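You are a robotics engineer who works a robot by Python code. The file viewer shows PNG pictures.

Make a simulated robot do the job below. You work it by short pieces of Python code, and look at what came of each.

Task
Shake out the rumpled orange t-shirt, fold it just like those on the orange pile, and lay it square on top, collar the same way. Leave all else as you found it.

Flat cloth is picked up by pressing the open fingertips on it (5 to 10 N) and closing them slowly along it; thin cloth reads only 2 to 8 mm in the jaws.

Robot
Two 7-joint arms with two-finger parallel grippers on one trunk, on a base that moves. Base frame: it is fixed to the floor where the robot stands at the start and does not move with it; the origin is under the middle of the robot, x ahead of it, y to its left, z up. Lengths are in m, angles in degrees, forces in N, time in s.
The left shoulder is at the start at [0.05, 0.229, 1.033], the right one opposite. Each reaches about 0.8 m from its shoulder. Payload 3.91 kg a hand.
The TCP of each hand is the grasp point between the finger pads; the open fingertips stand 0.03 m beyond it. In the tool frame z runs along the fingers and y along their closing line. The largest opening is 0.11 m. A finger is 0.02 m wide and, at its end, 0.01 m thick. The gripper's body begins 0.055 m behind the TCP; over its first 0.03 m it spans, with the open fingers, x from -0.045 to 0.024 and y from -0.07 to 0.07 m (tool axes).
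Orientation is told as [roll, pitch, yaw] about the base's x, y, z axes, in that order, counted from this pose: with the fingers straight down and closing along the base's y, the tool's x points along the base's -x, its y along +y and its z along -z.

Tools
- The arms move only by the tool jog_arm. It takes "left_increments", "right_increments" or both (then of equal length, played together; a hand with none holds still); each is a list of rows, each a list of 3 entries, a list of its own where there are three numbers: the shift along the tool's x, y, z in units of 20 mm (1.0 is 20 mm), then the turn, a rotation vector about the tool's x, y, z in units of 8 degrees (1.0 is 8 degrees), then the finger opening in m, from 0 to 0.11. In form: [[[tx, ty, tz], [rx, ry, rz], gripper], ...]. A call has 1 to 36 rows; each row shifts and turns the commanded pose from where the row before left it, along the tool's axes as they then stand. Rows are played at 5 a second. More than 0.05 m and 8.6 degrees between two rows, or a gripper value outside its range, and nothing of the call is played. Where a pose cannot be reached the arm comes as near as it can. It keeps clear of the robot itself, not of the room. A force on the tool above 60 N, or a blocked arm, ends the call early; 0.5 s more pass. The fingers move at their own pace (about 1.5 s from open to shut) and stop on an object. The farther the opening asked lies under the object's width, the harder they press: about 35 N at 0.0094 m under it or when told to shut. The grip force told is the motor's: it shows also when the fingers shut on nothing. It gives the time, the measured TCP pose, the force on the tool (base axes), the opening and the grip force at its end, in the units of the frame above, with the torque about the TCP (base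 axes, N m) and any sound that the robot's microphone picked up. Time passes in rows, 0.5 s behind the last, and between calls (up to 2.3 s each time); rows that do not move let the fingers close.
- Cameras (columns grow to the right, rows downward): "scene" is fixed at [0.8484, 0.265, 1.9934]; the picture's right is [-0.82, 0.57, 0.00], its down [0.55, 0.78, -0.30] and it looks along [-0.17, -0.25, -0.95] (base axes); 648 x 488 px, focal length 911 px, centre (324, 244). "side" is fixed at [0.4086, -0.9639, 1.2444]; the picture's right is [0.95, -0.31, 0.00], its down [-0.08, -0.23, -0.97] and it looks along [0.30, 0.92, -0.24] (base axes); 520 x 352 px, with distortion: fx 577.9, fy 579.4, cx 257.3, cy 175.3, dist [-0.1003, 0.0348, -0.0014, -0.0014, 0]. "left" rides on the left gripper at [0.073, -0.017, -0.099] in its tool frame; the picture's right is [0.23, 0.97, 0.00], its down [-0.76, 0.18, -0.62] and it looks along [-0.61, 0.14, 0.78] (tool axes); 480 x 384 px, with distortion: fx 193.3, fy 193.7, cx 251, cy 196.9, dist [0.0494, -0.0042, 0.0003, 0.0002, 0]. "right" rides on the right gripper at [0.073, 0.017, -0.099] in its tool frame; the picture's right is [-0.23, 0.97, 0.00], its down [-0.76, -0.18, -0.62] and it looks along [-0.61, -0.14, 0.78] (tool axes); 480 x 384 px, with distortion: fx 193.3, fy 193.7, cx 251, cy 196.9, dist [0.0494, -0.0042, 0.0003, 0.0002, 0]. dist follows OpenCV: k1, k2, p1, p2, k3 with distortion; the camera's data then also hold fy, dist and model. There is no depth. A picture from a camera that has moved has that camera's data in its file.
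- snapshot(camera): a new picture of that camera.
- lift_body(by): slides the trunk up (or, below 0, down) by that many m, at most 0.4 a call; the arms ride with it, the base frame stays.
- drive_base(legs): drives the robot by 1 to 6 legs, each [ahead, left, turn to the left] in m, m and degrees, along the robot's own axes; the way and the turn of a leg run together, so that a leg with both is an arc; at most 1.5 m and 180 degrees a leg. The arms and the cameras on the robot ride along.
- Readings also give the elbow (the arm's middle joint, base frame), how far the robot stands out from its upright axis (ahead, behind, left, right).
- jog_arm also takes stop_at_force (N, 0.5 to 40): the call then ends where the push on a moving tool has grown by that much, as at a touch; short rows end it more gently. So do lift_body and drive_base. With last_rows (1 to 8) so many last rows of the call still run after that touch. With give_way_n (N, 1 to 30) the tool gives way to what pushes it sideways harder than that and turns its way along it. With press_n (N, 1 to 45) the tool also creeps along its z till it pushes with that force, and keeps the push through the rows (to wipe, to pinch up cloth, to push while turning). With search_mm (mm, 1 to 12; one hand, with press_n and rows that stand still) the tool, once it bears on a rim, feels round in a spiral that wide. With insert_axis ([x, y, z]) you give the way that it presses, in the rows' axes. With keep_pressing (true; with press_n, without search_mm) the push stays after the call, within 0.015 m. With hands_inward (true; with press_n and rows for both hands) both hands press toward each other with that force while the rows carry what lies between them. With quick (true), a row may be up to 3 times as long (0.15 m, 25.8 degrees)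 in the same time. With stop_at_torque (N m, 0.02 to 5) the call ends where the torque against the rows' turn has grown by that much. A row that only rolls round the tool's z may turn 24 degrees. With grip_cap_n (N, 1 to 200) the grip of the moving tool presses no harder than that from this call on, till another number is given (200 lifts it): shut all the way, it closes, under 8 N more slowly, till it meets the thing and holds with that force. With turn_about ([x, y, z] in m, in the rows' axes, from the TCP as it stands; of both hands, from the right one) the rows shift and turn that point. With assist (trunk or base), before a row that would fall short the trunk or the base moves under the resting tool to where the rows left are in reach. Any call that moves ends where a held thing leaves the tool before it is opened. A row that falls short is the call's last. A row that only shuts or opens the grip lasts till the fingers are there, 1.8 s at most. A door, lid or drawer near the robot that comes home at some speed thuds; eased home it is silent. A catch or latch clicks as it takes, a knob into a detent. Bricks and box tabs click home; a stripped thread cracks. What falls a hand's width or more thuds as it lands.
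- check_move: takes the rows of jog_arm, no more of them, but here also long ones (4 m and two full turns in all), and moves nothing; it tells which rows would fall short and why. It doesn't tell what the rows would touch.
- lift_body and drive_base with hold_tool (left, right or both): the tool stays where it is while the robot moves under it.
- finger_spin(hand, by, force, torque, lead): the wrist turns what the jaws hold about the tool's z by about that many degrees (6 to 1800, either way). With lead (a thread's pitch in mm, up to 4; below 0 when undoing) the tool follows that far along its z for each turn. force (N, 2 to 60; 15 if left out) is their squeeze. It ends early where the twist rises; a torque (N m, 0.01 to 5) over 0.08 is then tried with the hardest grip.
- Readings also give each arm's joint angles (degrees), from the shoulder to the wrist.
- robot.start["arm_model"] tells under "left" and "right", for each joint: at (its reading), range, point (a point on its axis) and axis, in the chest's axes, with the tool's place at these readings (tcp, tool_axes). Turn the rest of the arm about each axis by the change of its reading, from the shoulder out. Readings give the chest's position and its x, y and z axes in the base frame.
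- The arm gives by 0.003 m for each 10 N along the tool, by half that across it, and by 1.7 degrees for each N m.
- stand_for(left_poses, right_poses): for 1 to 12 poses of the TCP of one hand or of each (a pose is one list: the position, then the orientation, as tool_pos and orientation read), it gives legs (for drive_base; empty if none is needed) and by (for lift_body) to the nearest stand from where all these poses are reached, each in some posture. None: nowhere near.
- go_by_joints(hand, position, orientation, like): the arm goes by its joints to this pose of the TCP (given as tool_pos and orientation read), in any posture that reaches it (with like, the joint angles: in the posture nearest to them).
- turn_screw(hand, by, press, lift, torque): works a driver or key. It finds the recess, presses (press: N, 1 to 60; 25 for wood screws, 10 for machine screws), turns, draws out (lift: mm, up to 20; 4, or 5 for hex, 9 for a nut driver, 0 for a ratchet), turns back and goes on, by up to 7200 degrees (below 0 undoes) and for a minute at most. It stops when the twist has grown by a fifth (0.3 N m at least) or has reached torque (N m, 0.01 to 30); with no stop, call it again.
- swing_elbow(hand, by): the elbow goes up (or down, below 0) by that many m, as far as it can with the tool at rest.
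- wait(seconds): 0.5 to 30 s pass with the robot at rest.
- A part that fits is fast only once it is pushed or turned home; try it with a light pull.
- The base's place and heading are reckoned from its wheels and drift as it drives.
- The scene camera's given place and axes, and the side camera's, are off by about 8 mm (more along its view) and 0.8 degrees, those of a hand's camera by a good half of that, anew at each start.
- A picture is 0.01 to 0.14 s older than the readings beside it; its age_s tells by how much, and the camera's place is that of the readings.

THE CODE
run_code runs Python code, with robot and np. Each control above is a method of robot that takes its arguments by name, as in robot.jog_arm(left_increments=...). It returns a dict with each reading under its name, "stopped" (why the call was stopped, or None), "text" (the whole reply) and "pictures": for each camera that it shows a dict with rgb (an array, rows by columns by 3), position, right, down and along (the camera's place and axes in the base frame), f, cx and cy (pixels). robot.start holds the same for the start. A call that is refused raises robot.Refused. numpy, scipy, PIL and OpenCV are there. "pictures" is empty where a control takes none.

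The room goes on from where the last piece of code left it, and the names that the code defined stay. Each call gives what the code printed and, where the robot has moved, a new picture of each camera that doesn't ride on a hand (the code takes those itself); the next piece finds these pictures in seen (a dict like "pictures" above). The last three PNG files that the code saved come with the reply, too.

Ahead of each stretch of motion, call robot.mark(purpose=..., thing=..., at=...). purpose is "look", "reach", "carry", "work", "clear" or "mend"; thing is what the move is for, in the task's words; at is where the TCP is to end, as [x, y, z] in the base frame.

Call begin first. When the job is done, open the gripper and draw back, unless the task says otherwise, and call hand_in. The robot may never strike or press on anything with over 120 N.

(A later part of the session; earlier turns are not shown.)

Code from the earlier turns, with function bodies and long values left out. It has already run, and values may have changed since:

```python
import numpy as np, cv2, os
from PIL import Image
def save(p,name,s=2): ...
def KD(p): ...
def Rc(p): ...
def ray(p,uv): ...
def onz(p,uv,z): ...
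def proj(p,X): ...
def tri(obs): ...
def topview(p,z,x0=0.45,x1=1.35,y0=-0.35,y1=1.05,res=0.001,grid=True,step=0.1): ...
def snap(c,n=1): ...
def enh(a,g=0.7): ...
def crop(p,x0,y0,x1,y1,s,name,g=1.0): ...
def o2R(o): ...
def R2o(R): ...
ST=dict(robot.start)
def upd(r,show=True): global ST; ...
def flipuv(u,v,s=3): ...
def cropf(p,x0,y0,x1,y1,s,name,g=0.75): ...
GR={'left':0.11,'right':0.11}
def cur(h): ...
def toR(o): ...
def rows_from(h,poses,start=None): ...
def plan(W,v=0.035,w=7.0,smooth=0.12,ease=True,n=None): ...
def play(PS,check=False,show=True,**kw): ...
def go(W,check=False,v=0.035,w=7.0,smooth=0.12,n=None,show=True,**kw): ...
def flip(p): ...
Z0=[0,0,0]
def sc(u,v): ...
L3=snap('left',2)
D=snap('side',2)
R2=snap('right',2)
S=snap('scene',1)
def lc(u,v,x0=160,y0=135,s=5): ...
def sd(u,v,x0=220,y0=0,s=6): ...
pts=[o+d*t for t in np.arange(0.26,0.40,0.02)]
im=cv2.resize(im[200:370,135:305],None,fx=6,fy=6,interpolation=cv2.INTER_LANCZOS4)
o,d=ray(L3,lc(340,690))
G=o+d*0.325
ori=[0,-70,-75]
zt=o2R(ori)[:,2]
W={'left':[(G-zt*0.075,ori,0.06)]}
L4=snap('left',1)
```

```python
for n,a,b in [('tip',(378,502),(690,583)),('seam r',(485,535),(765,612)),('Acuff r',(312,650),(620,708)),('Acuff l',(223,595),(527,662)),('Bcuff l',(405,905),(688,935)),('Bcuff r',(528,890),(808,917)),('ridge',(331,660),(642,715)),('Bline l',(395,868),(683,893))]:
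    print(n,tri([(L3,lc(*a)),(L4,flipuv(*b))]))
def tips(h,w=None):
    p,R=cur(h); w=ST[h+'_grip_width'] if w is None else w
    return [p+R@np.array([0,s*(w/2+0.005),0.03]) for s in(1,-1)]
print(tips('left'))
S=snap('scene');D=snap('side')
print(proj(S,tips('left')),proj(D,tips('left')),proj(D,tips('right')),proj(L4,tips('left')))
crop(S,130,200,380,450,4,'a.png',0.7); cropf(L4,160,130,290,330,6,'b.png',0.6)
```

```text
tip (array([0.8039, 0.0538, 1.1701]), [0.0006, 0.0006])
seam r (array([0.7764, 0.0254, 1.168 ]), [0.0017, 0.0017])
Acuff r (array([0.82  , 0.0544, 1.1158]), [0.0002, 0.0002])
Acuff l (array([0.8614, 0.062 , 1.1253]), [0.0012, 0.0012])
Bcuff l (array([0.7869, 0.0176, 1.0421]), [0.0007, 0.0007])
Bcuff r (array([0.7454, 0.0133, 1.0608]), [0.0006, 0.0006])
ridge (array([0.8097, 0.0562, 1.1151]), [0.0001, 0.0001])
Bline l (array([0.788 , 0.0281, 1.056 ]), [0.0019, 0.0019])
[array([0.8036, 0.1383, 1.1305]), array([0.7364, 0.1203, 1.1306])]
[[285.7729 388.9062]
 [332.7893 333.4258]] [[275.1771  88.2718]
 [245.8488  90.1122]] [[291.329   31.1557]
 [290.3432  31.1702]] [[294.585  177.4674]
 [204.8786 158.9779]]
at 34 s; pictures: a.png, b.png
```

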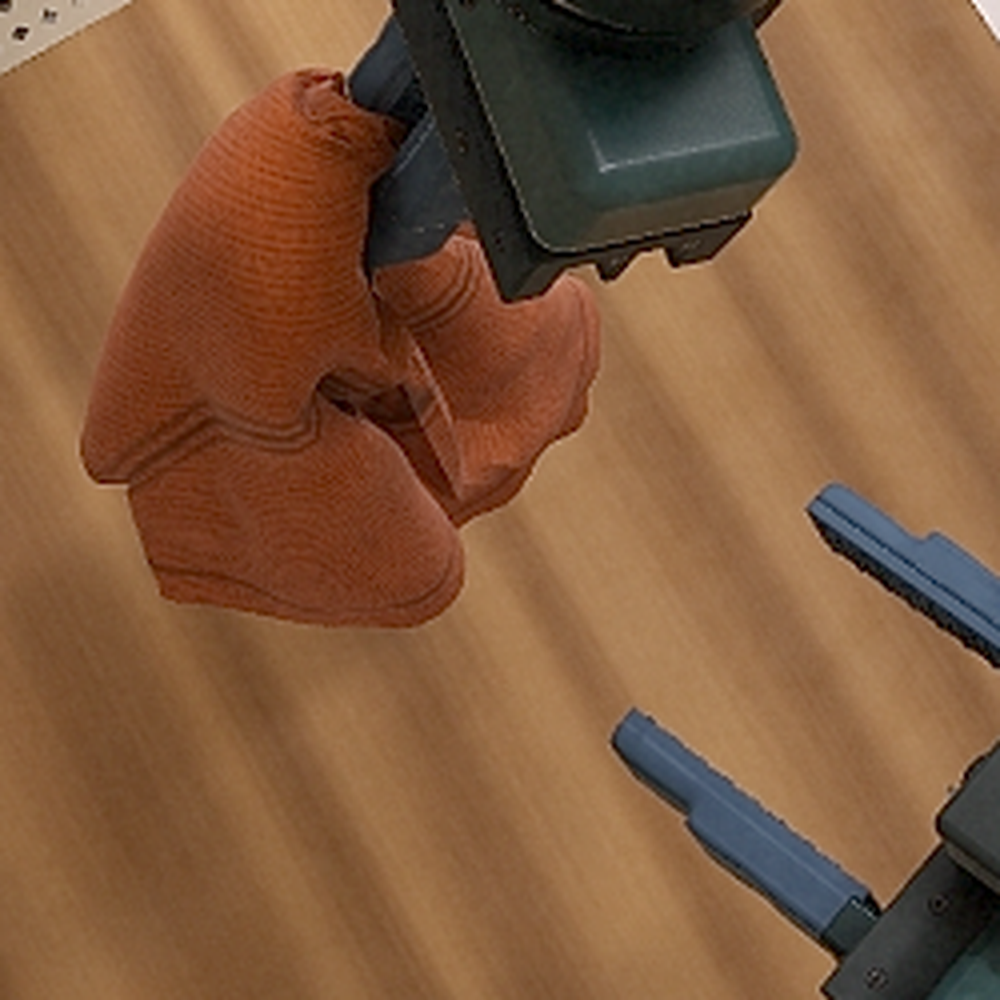

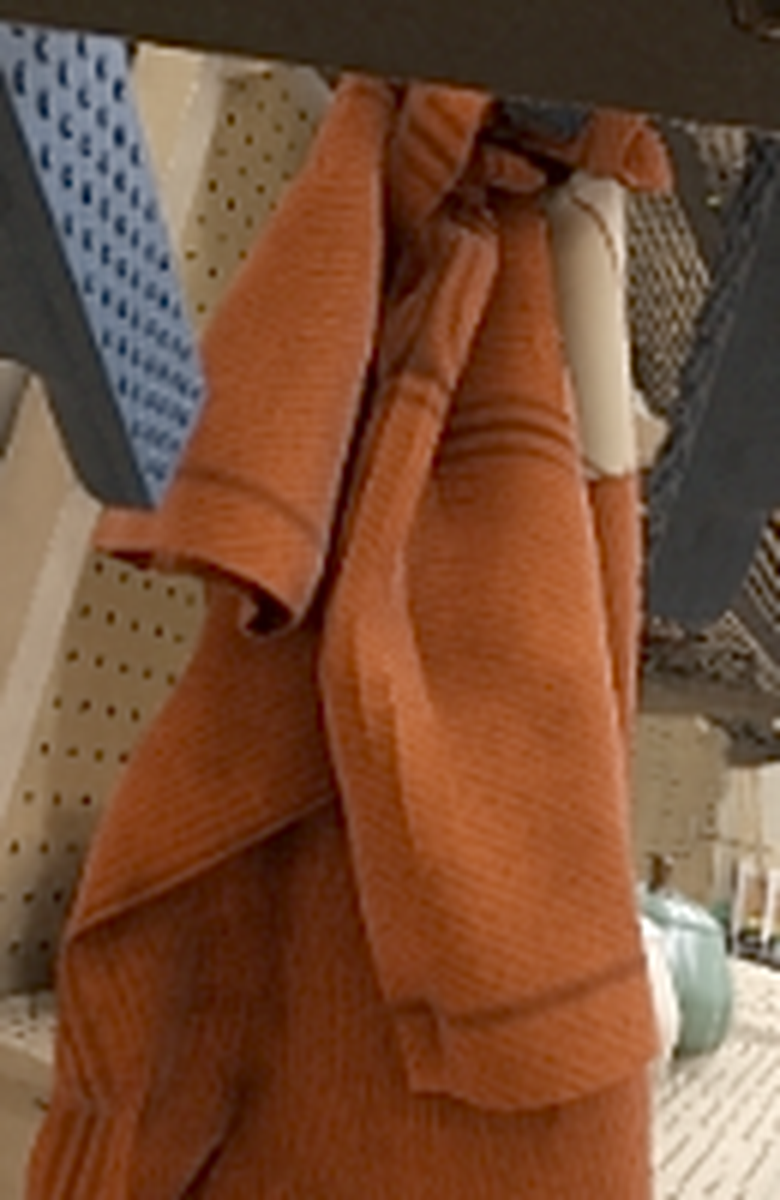

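```python
ori=[0,-80,-85]; zt=o2R(ori)[:,2]
def tcp_for_tip(tip,ori): return np.array(tip,float)-o2R(ori)[:,2]*0.03
W={'left':[(tcp_for_tip([0.796,0.09,1.095],ori),ori,0.032),(tcp_for_tip([0.799,0.04,1.095],ori),ori,0.032)]}
go(W,check=True,v=0.018)
r=go(W,v=0.018)
L5=snap('left',1); cropf(L5,150,130,310,330,6,'b.png',0.6)
S=snap('scene'); crop(S,130,200,380,450,4,'a.png',0.7)
```

```text
8 rows; every row is in reach
t 35.7 stopped: None
  left [0.7963, 0.0701, 1.0998] [-1.2, -79.8, -83.9] F [-0.1, -0.5, -0.2] w 0.0314 gf 0.2 elb [0.5651, 0.461, 1.0889]
  right [0.7802, 0.0297, 1.2702] [0.2, 25.3, 165.0] F [0.8, 0.8, -0.8] w 0.0063 gf 5.5 elb [0.545, -0.1871, 1.347]
  | left joints allow a turn about the tool's z of: [120.0, -250.0]
at 36 s; pictures: scene, side, b.png, a.png
```

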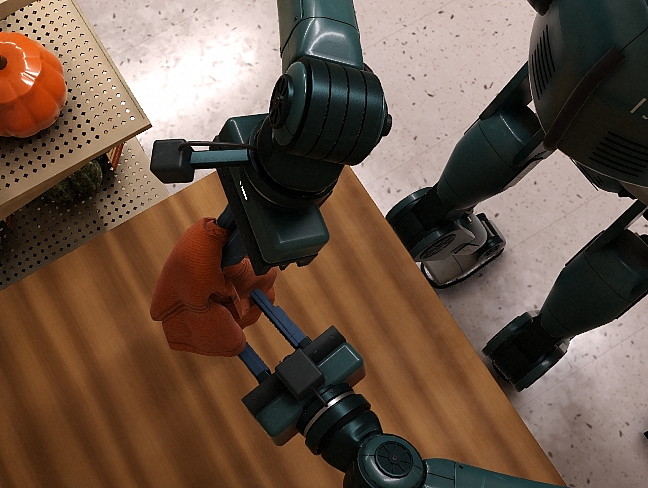

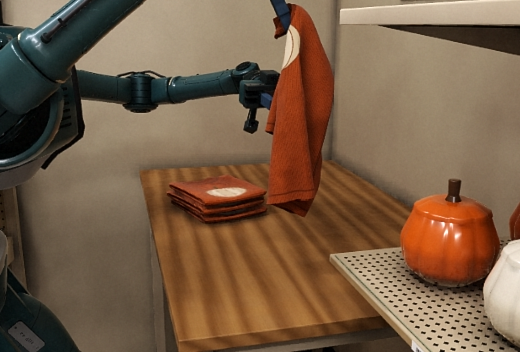

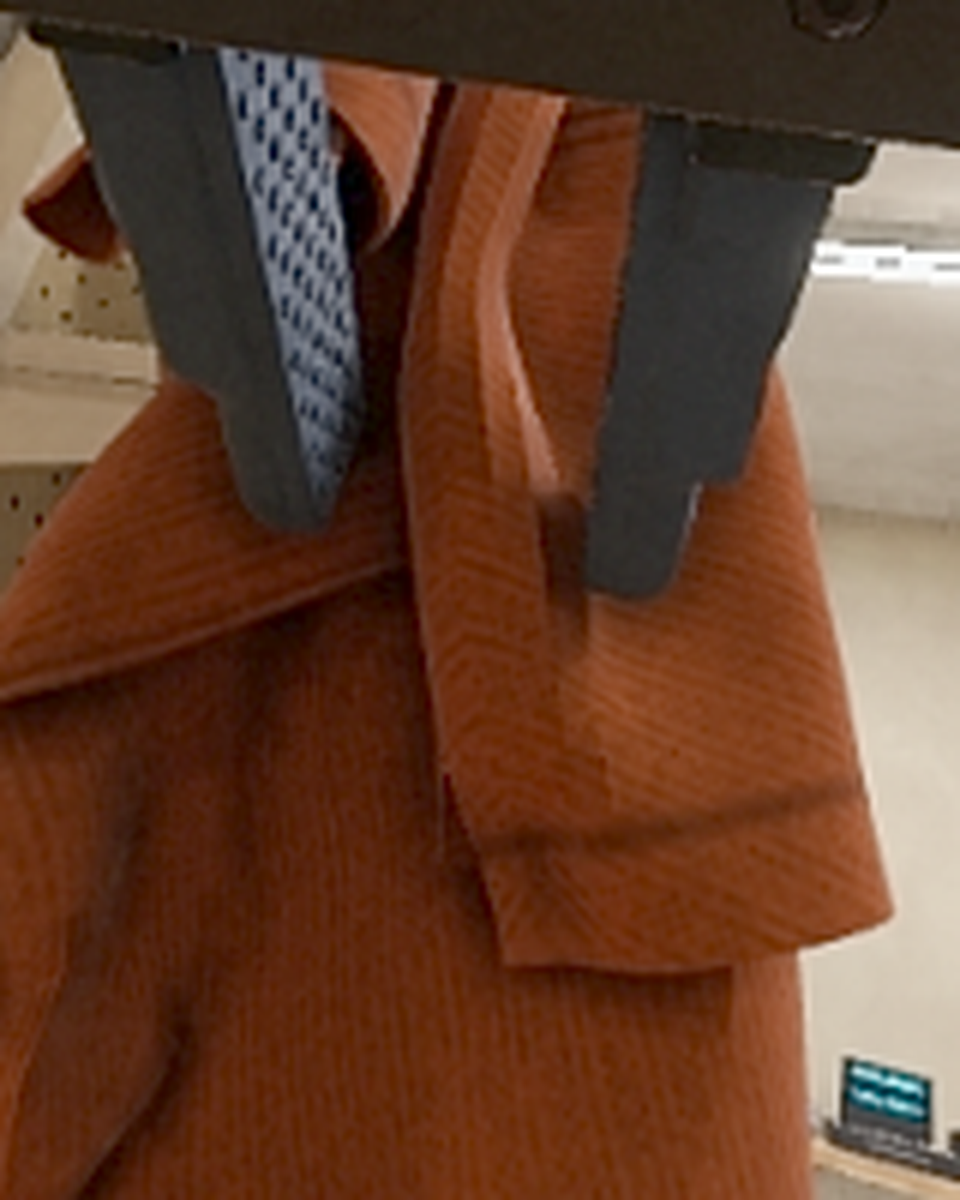

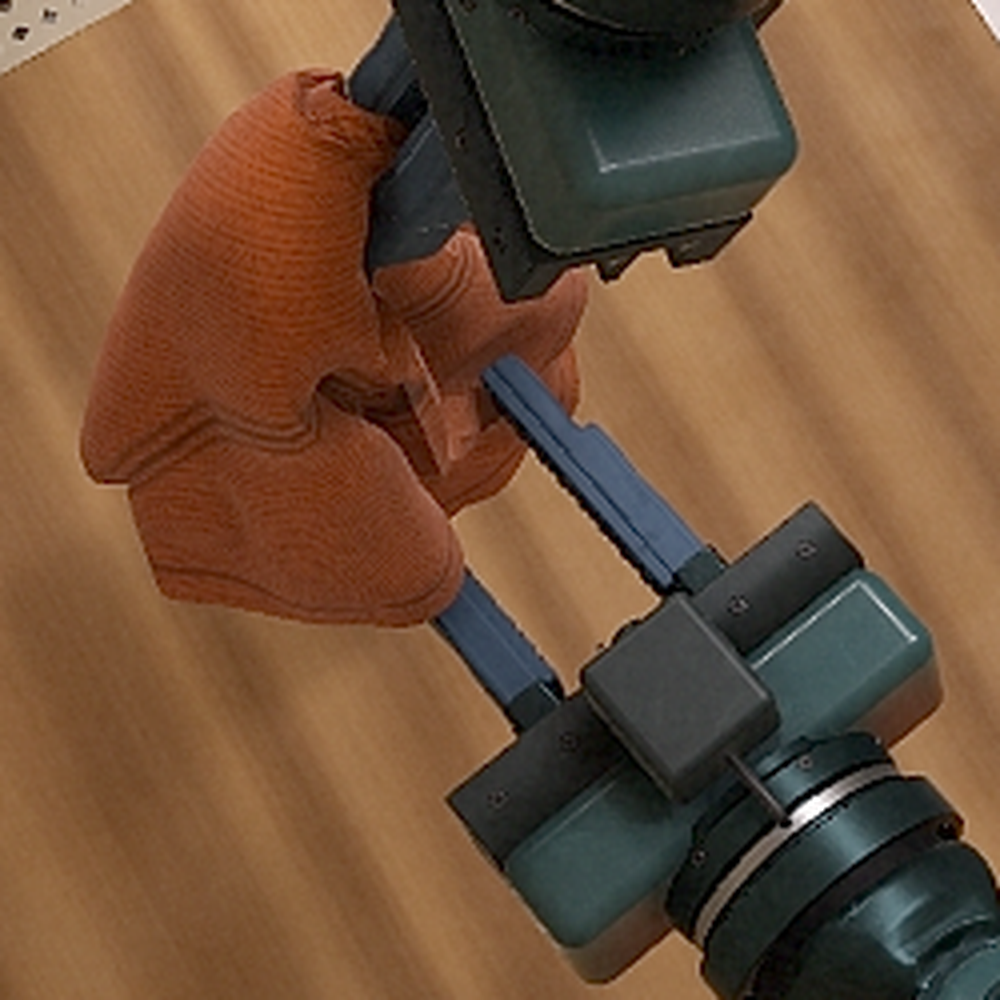

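```python
W={'left':[(tcp_for_tip([0.799,0.039,1.103],ori),ori,0.017),(tcp_for_tip([0.798,0.036,1.163],ori),ori,0.017)]}
PS=plan(W,v=0.01)
PS['left']=[(p,R,0.017) for p,R,g in PS['left']]
r=play(PS)
L5=snap('left',1); cropf(L5,150,130,310,330,6,'b.png',0.6)
S=snap('scene'); crop(S,130,200,380,450,4,'a.png',0.7)
```

```text
t 37.8 stopped: None
  left [0.7946, 0.065, 1.1689] [1.1, -80.2, -86.2] F [-0.1, -0.6, -0.4] w 0.017 gf 0.0 elb [0.573, 0.4582, 1.1269]
  right [0.7803, 0.0297, 1.2703] [0.2, 25.3, 165.0] F [0.8, 1.0, -0.8] w 0.0063 gf 5.3 elb [0.545, -0.1871, 1.347]
  | left joints allow a turn about the tool's z of: [130.0, -240.0]
at 38 s; pictures: scene, side, b.png, a.png
```

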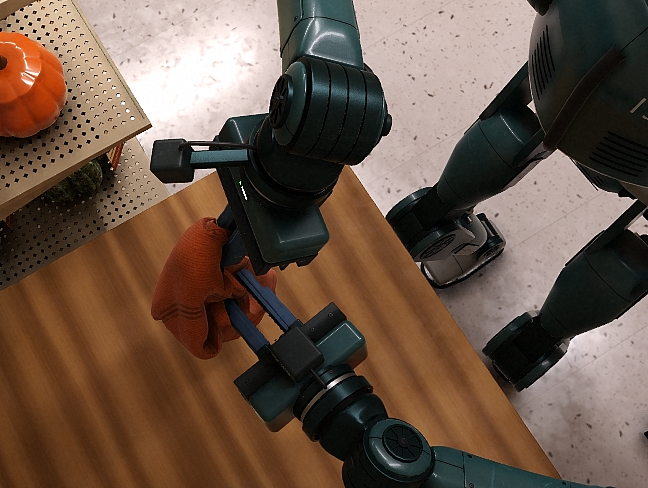

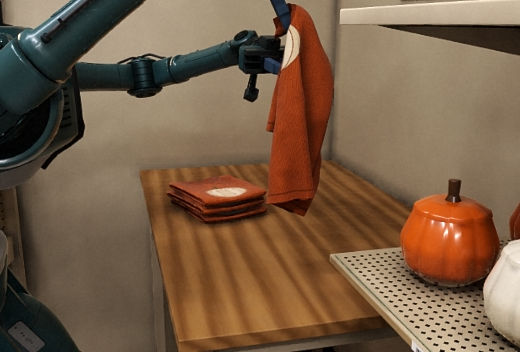

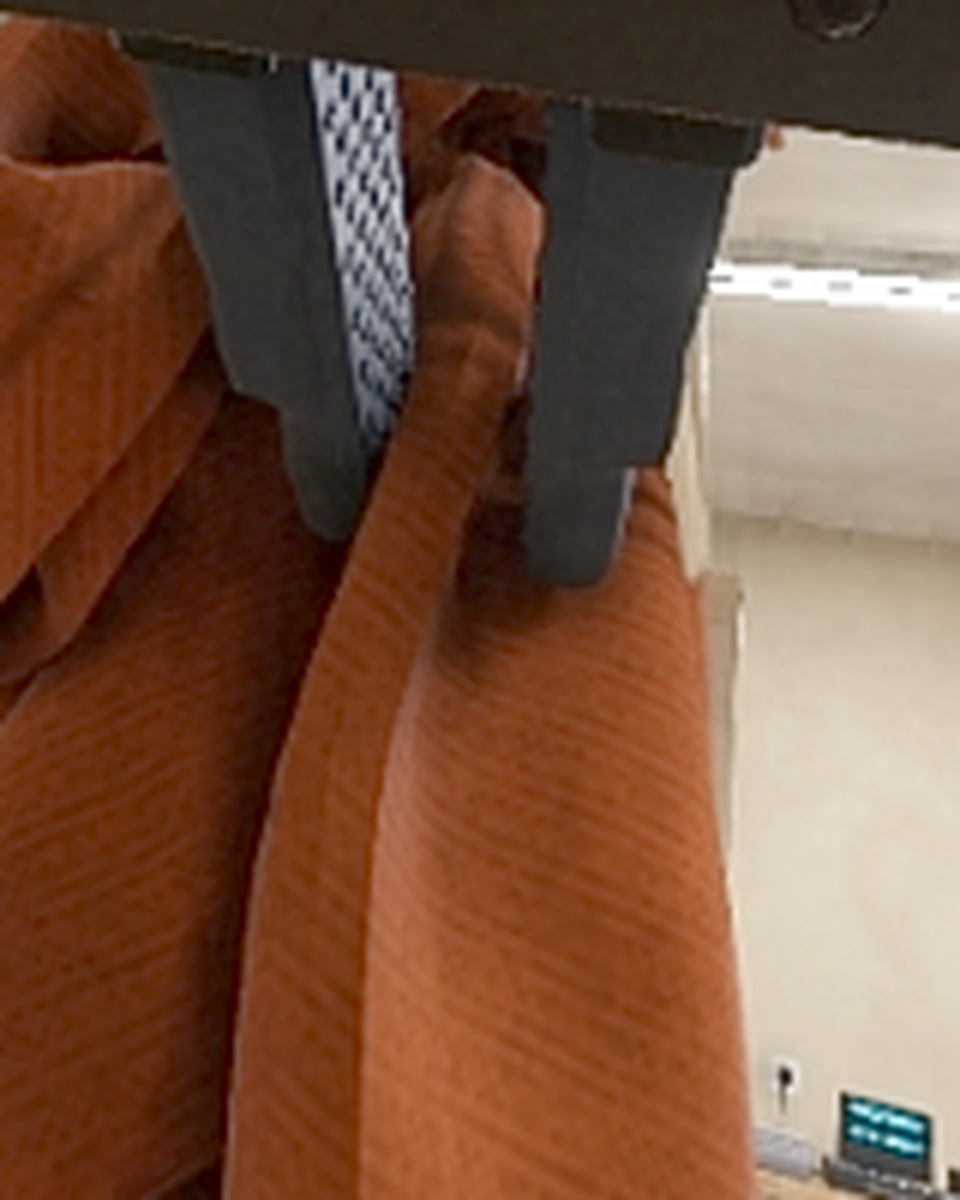

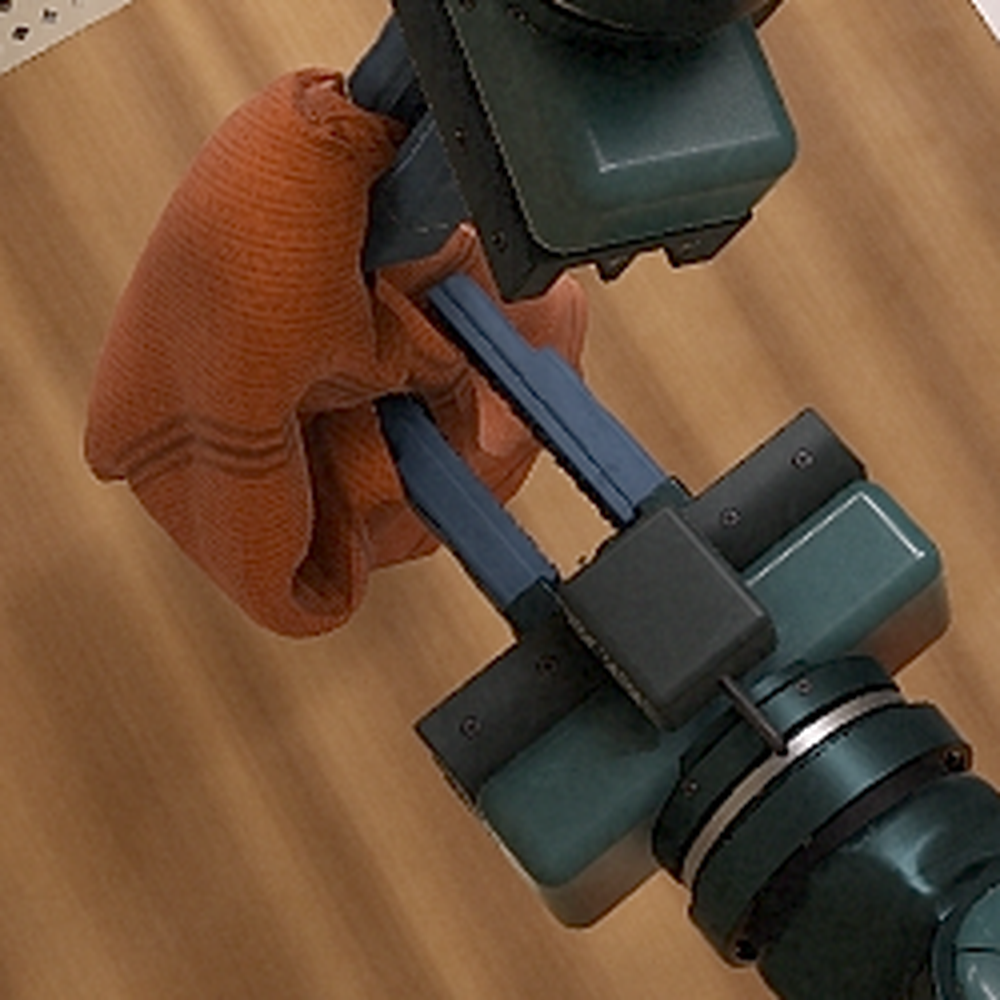

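```python
r=upd(robot.jog_arm(left_increments=[[[0,0,0.2],Z0,0.017],[Z0,Z0,0.0]])); GR['left']=0.0
L5=snap('left',1); cropf(L5,150,130,310,330,5,'b.png',0.6)
W={'right':[([0.765,0.015,1.32],[0,30,-185],0.05),([0.70,-0.09,1.28],[0,55,-145],0.05),([0.68,-0.10,1.15],[0,72,-125],0.05)],
   'left':[([0.79,0.09,1.17],[0,-70,-86]),([0.78,0.13,1.22],[0,-50,-88]),([0.77,0.13,1.33],[0,-45,-88])]}
go(W,check=True)
```

```text
t 39.0 stopped: None
  left [0.7956, 0.061, 1.1677] [0.9, -80.2, -86.0] F [-0.3, -0.4, 0.0] w 0.0026 gf 20.6 elb [0.5739, 0.4551, 1.1259]
  right [0.7803, 0.0296, 1.2702] [0.2, 25.3, 165.0] F [0.8, 0.8, -0.7] w 0.0063 gf 5.1 elb [0.545, -0.1871, 1.347]
  | left joints allow a turn about the tool's z of: [130.0, -240.0]
14 rows; every row is in reach
at 40 s; pictures: scene, side, b.png
```

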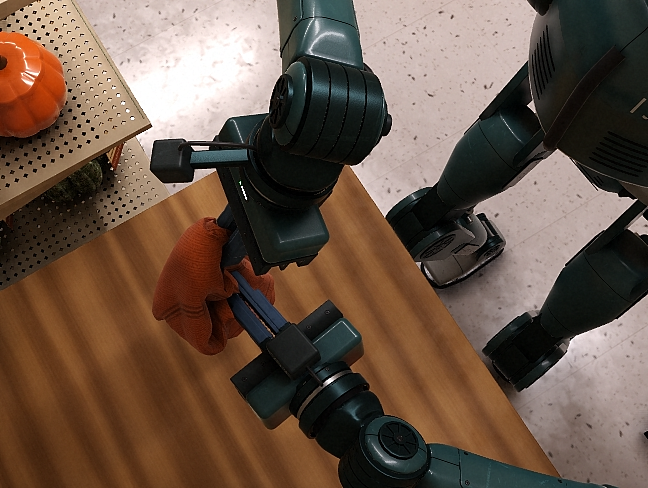

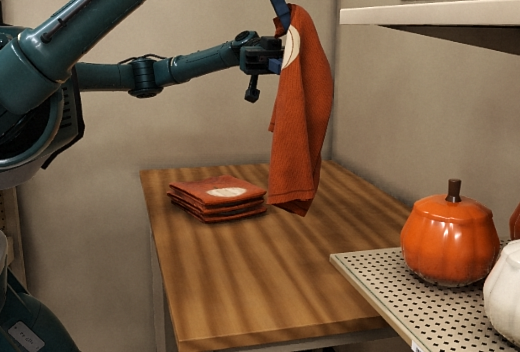

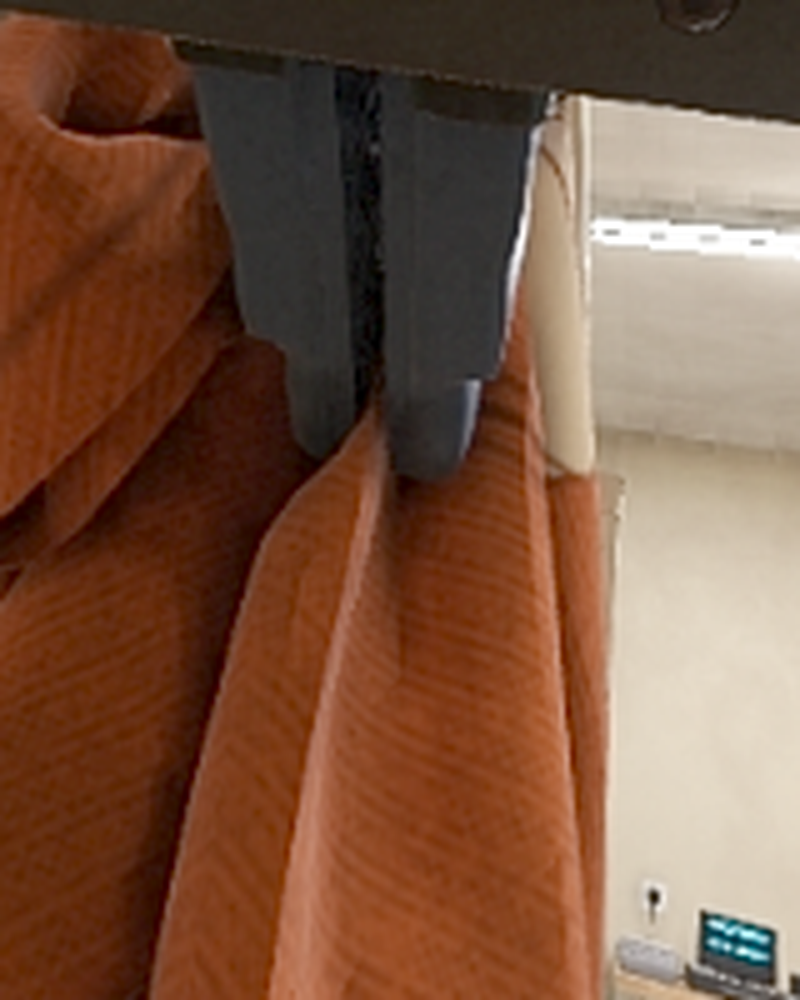

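```python
robot.mark(purpose='reach',thing="t-shirt's other shoulder",at=[0.68,-0.10,1.15])
PS=plan(W)
pl,Rl=cur('left'); pr,Rr=cur('right')
PS['left']=[(pl,Rl,0.0)]*2+PS['left']
PS['right']=[(pr,Rr,0.05)]*2+[(p,R,0.05) for p,R,g in PS['right']]
r=play(PS)
```

```text
t 43.9 stopped: None
  left [0.7695, 0.1299, 1.331] [-0.2, -44.7, -87.6] F [-0.2, -0.3, -0.6] w 0.0026 gf 35.1 elb [0.5581, 0.4052, 1.299]
  right [0.6801, -0.0996, 1.1495] [-0.3, 72.4, -125.6] F [-0.1, 1.2, 0.5] w 0.0496 gf 0.0 elb [0.3679, -0.46, 1.1612]
  | left joints allow a turn about the tool's z of: [140.0, -220.0]
  | right joints allow a turn about the tool's z of: [190.0, -160.0]
at 44 s; pictures: scene, side
```

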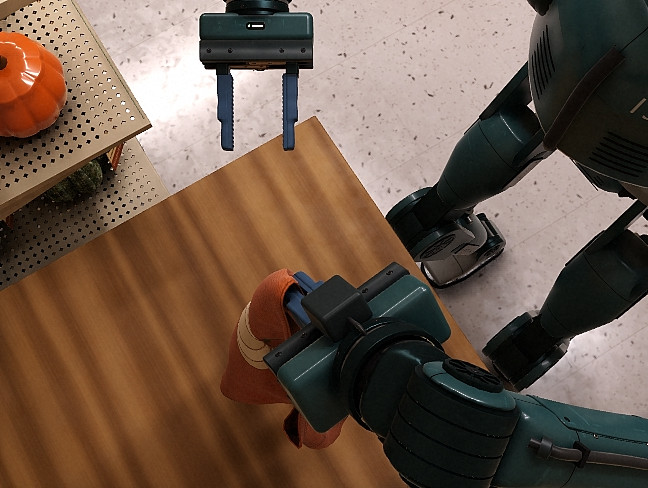

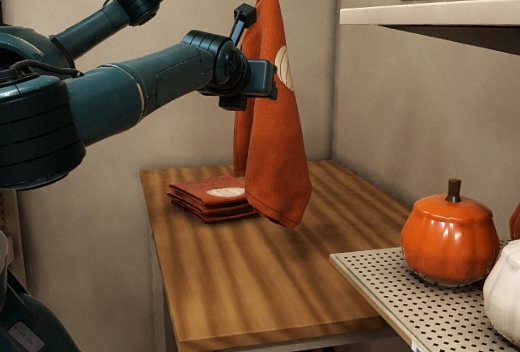

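```python
R3=snap('right',2); save(enh(flip(R3),0.7),'r.png',3)
D=snap('side',2); crop(D,200,0,360,230,5,'b.png',0.7)
S=snap('scene',1); crop(S,150,200,400,450,4,'a.png',0.7)
```

```text
at 45 s; pictures: r.png, b.png, a.png
```

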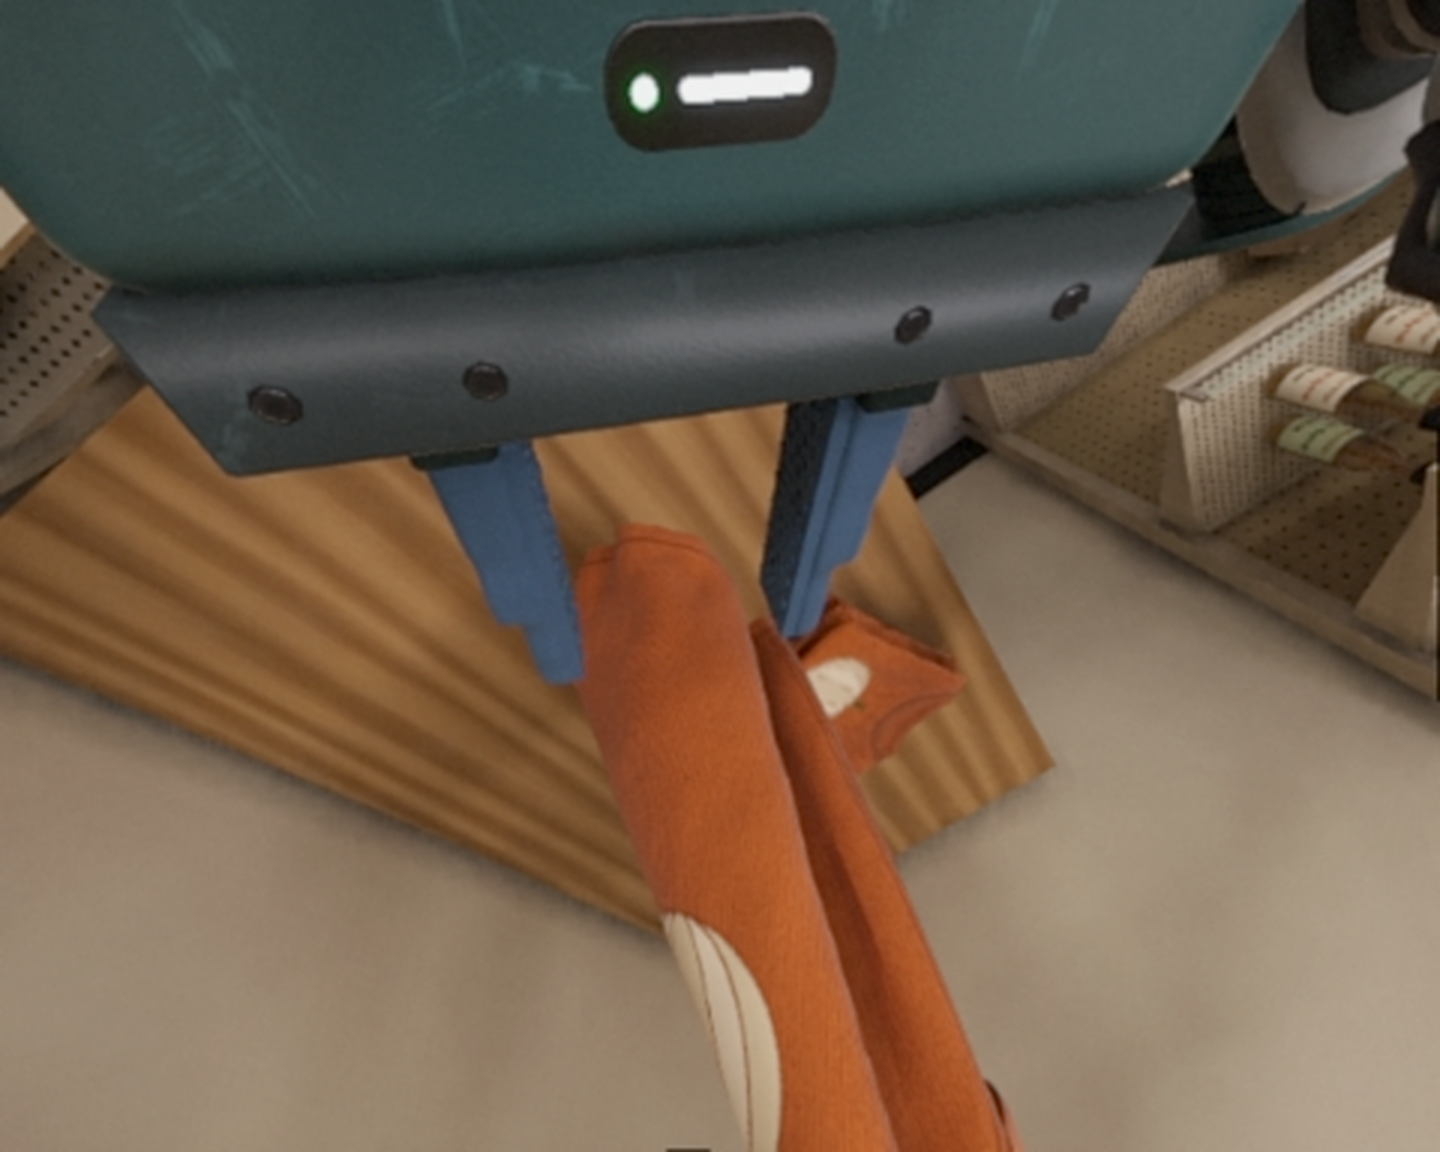

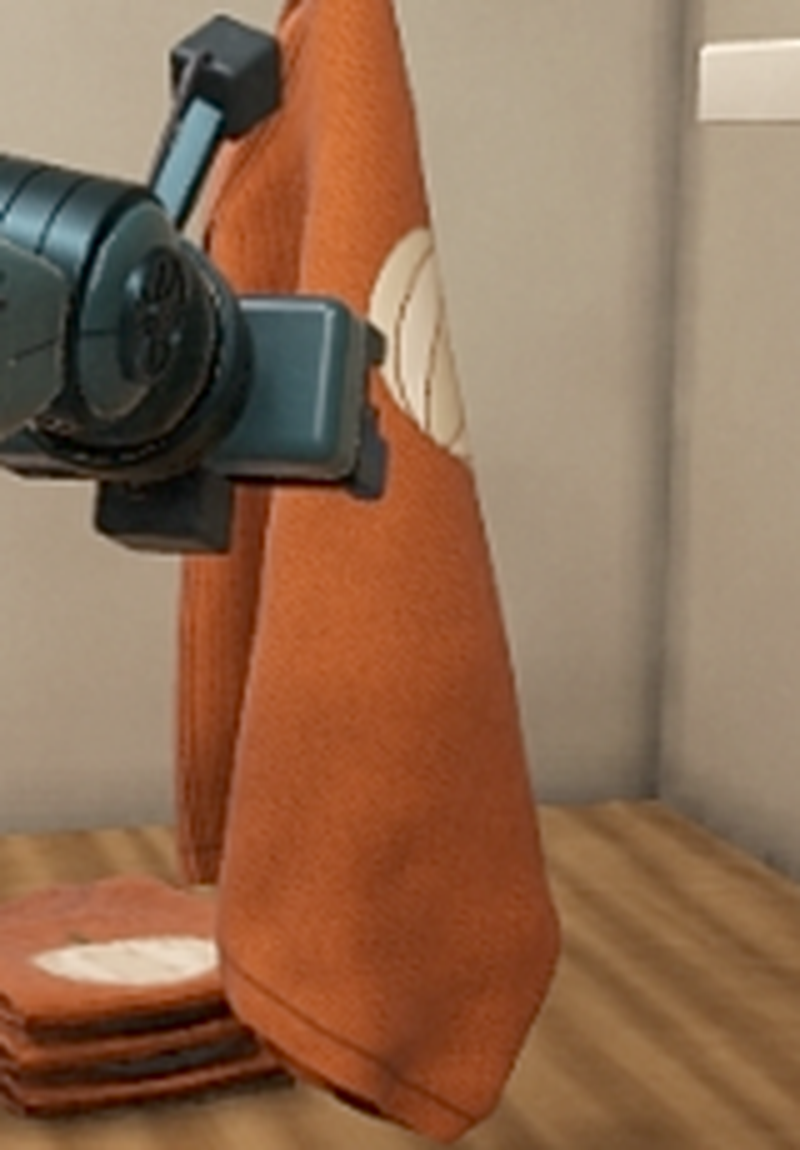

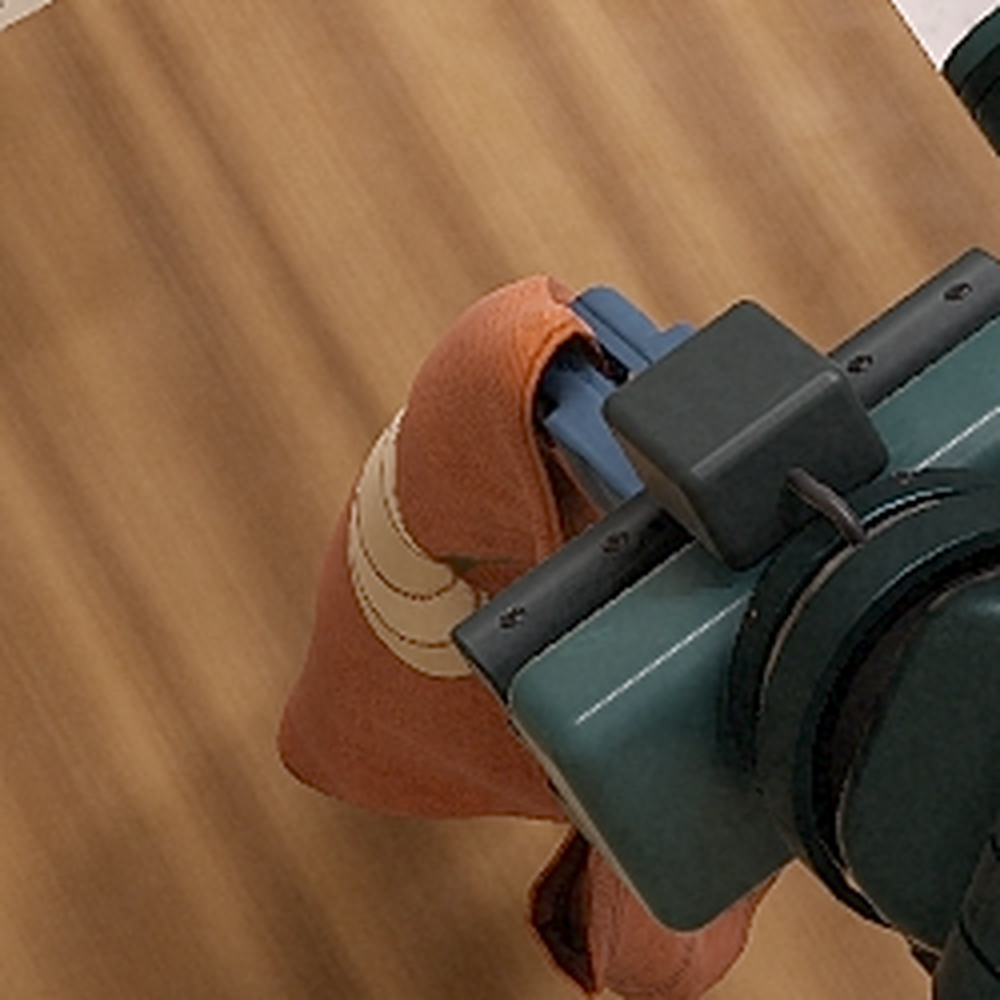

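```python
L6=snap('left',2); save(enh(flip(L6),0.7),'l.png',3); print(ST['left_joint angles'],ST['right_joint angles'])
```

```text
[119.7, 23.1, -79.7, 55.7, 134.5, -89.9, -39.1] [97.5, 81.8, -85.5, 130.8, -70.3, 26.4, -11.4]
at 45 s; pictures: l.png
```

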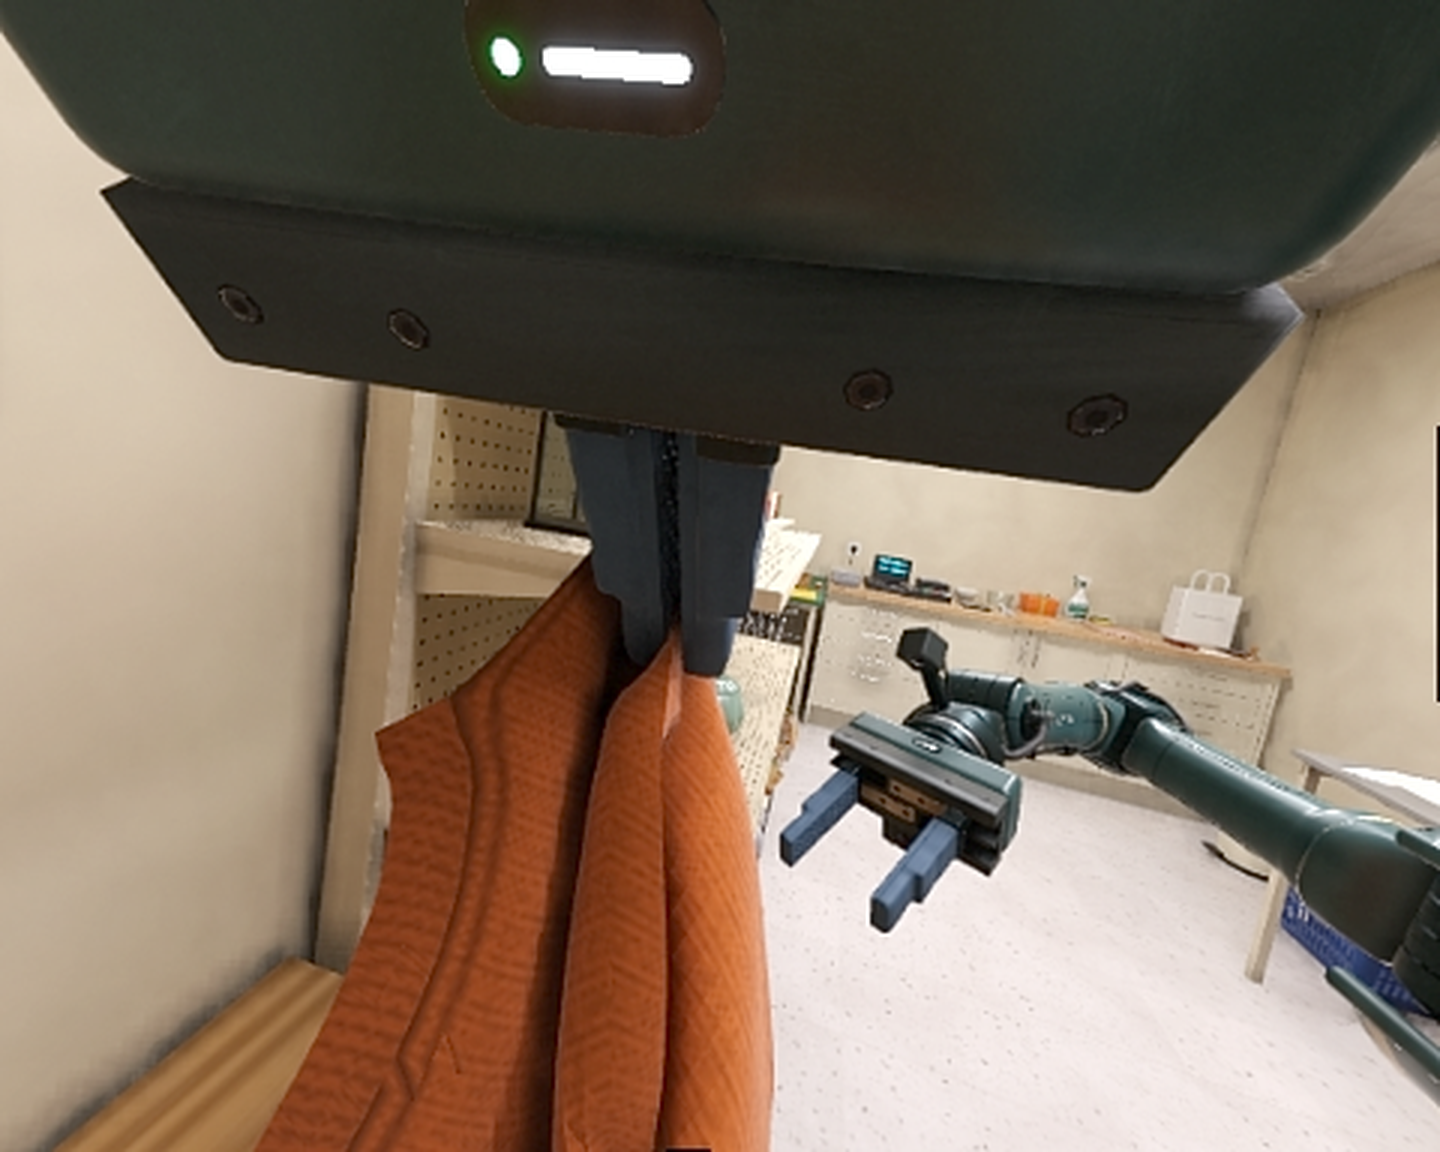

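```python
W={'left':[([0.79,0.13,1.32],[0,50,-145])]}
r=go(W,check=True,w=6)
W2={'left':[([0.78,0.13,1.30],[0,0,-110]),([0.80,0.13,1.32],[0,55,-150])]}
r=go(W2,check=True,w=6)
```

```text
20 rows; every row is in reach
21 rows; every row is in reach
at 45 s; pictures: scene, side
```

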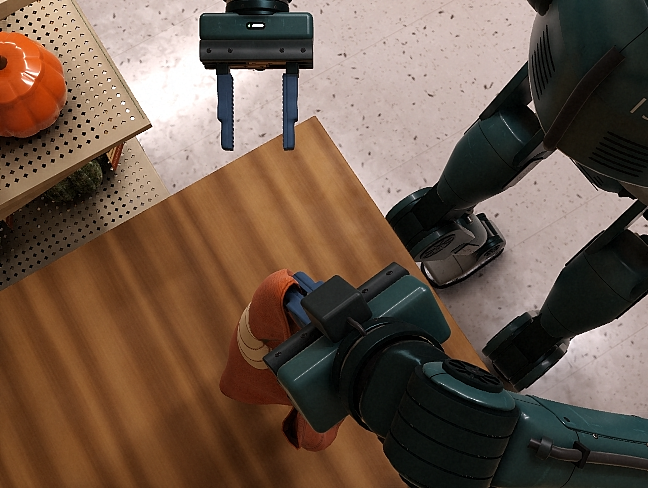

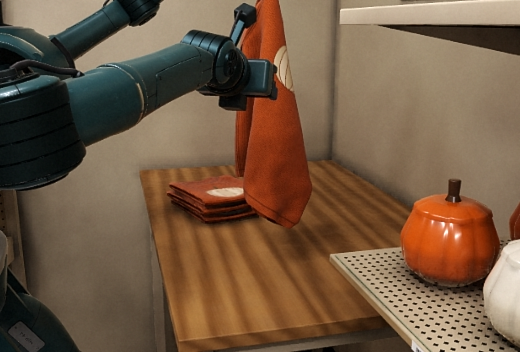

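```python
robot.mark(purpose='work',thing='t-shirt: turn its free shoulder to the right hand',at=[0.80,0.12,1.33])
W={'left':[([0.80,0.12,1.33],[0,55,-150])]}
go(W,check=True,w=7)
r=go(W,w=7); print(ST['left_joint angles'])
```

```text
18 rows; every row is in reach
t 49.1 stopped: None
  left [0.8008, 0.1197, 1.3297] [0.4, 54.8, -149.9] F [-0.3, -1.1, 0.1] w 0.0026 gf 35.1 elb [0.512, 0.295, 1.3831]
  right [0.6801, -0.0997, 1.1495] [-0.4, 72.3, -125.7] F [-0.2, 1.1, 0.5] w 0.0496 gf 0.2 elb [0.3679, -0.46, 1.1612]
  | left joints allow a turn about the tool's z of: [70.0, -270.0]
[139.4, 2.3, -107.4, 67.7, 85.4, -95.0, -95.7]
at 49 s; pictures: scene, side
```

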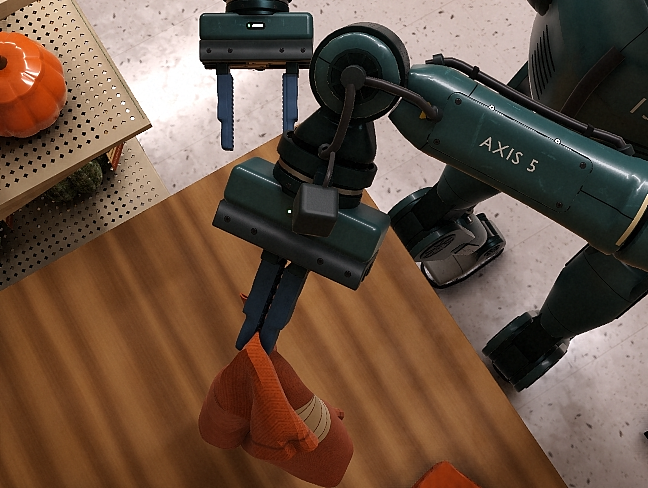

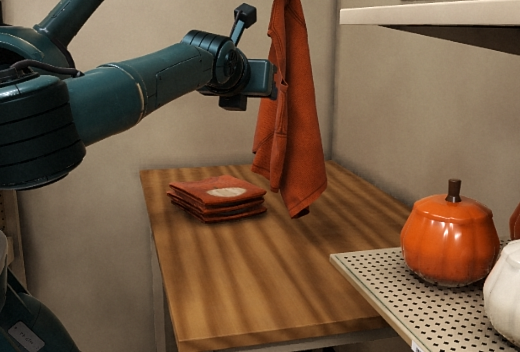

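```python
R3=snap('right',2); save(enh(flip(R3),0.7),'r.png',3)
D=snap('side',2); crop(D,200,0,360,240,5,'b.png',0.7)
S=snap('scene',1); L6=snap('left',1); save(enh(flip(L6),0.7),'l.png',2)
```

```text
at 53 s; pictures: r.png, b.png, l.png
```

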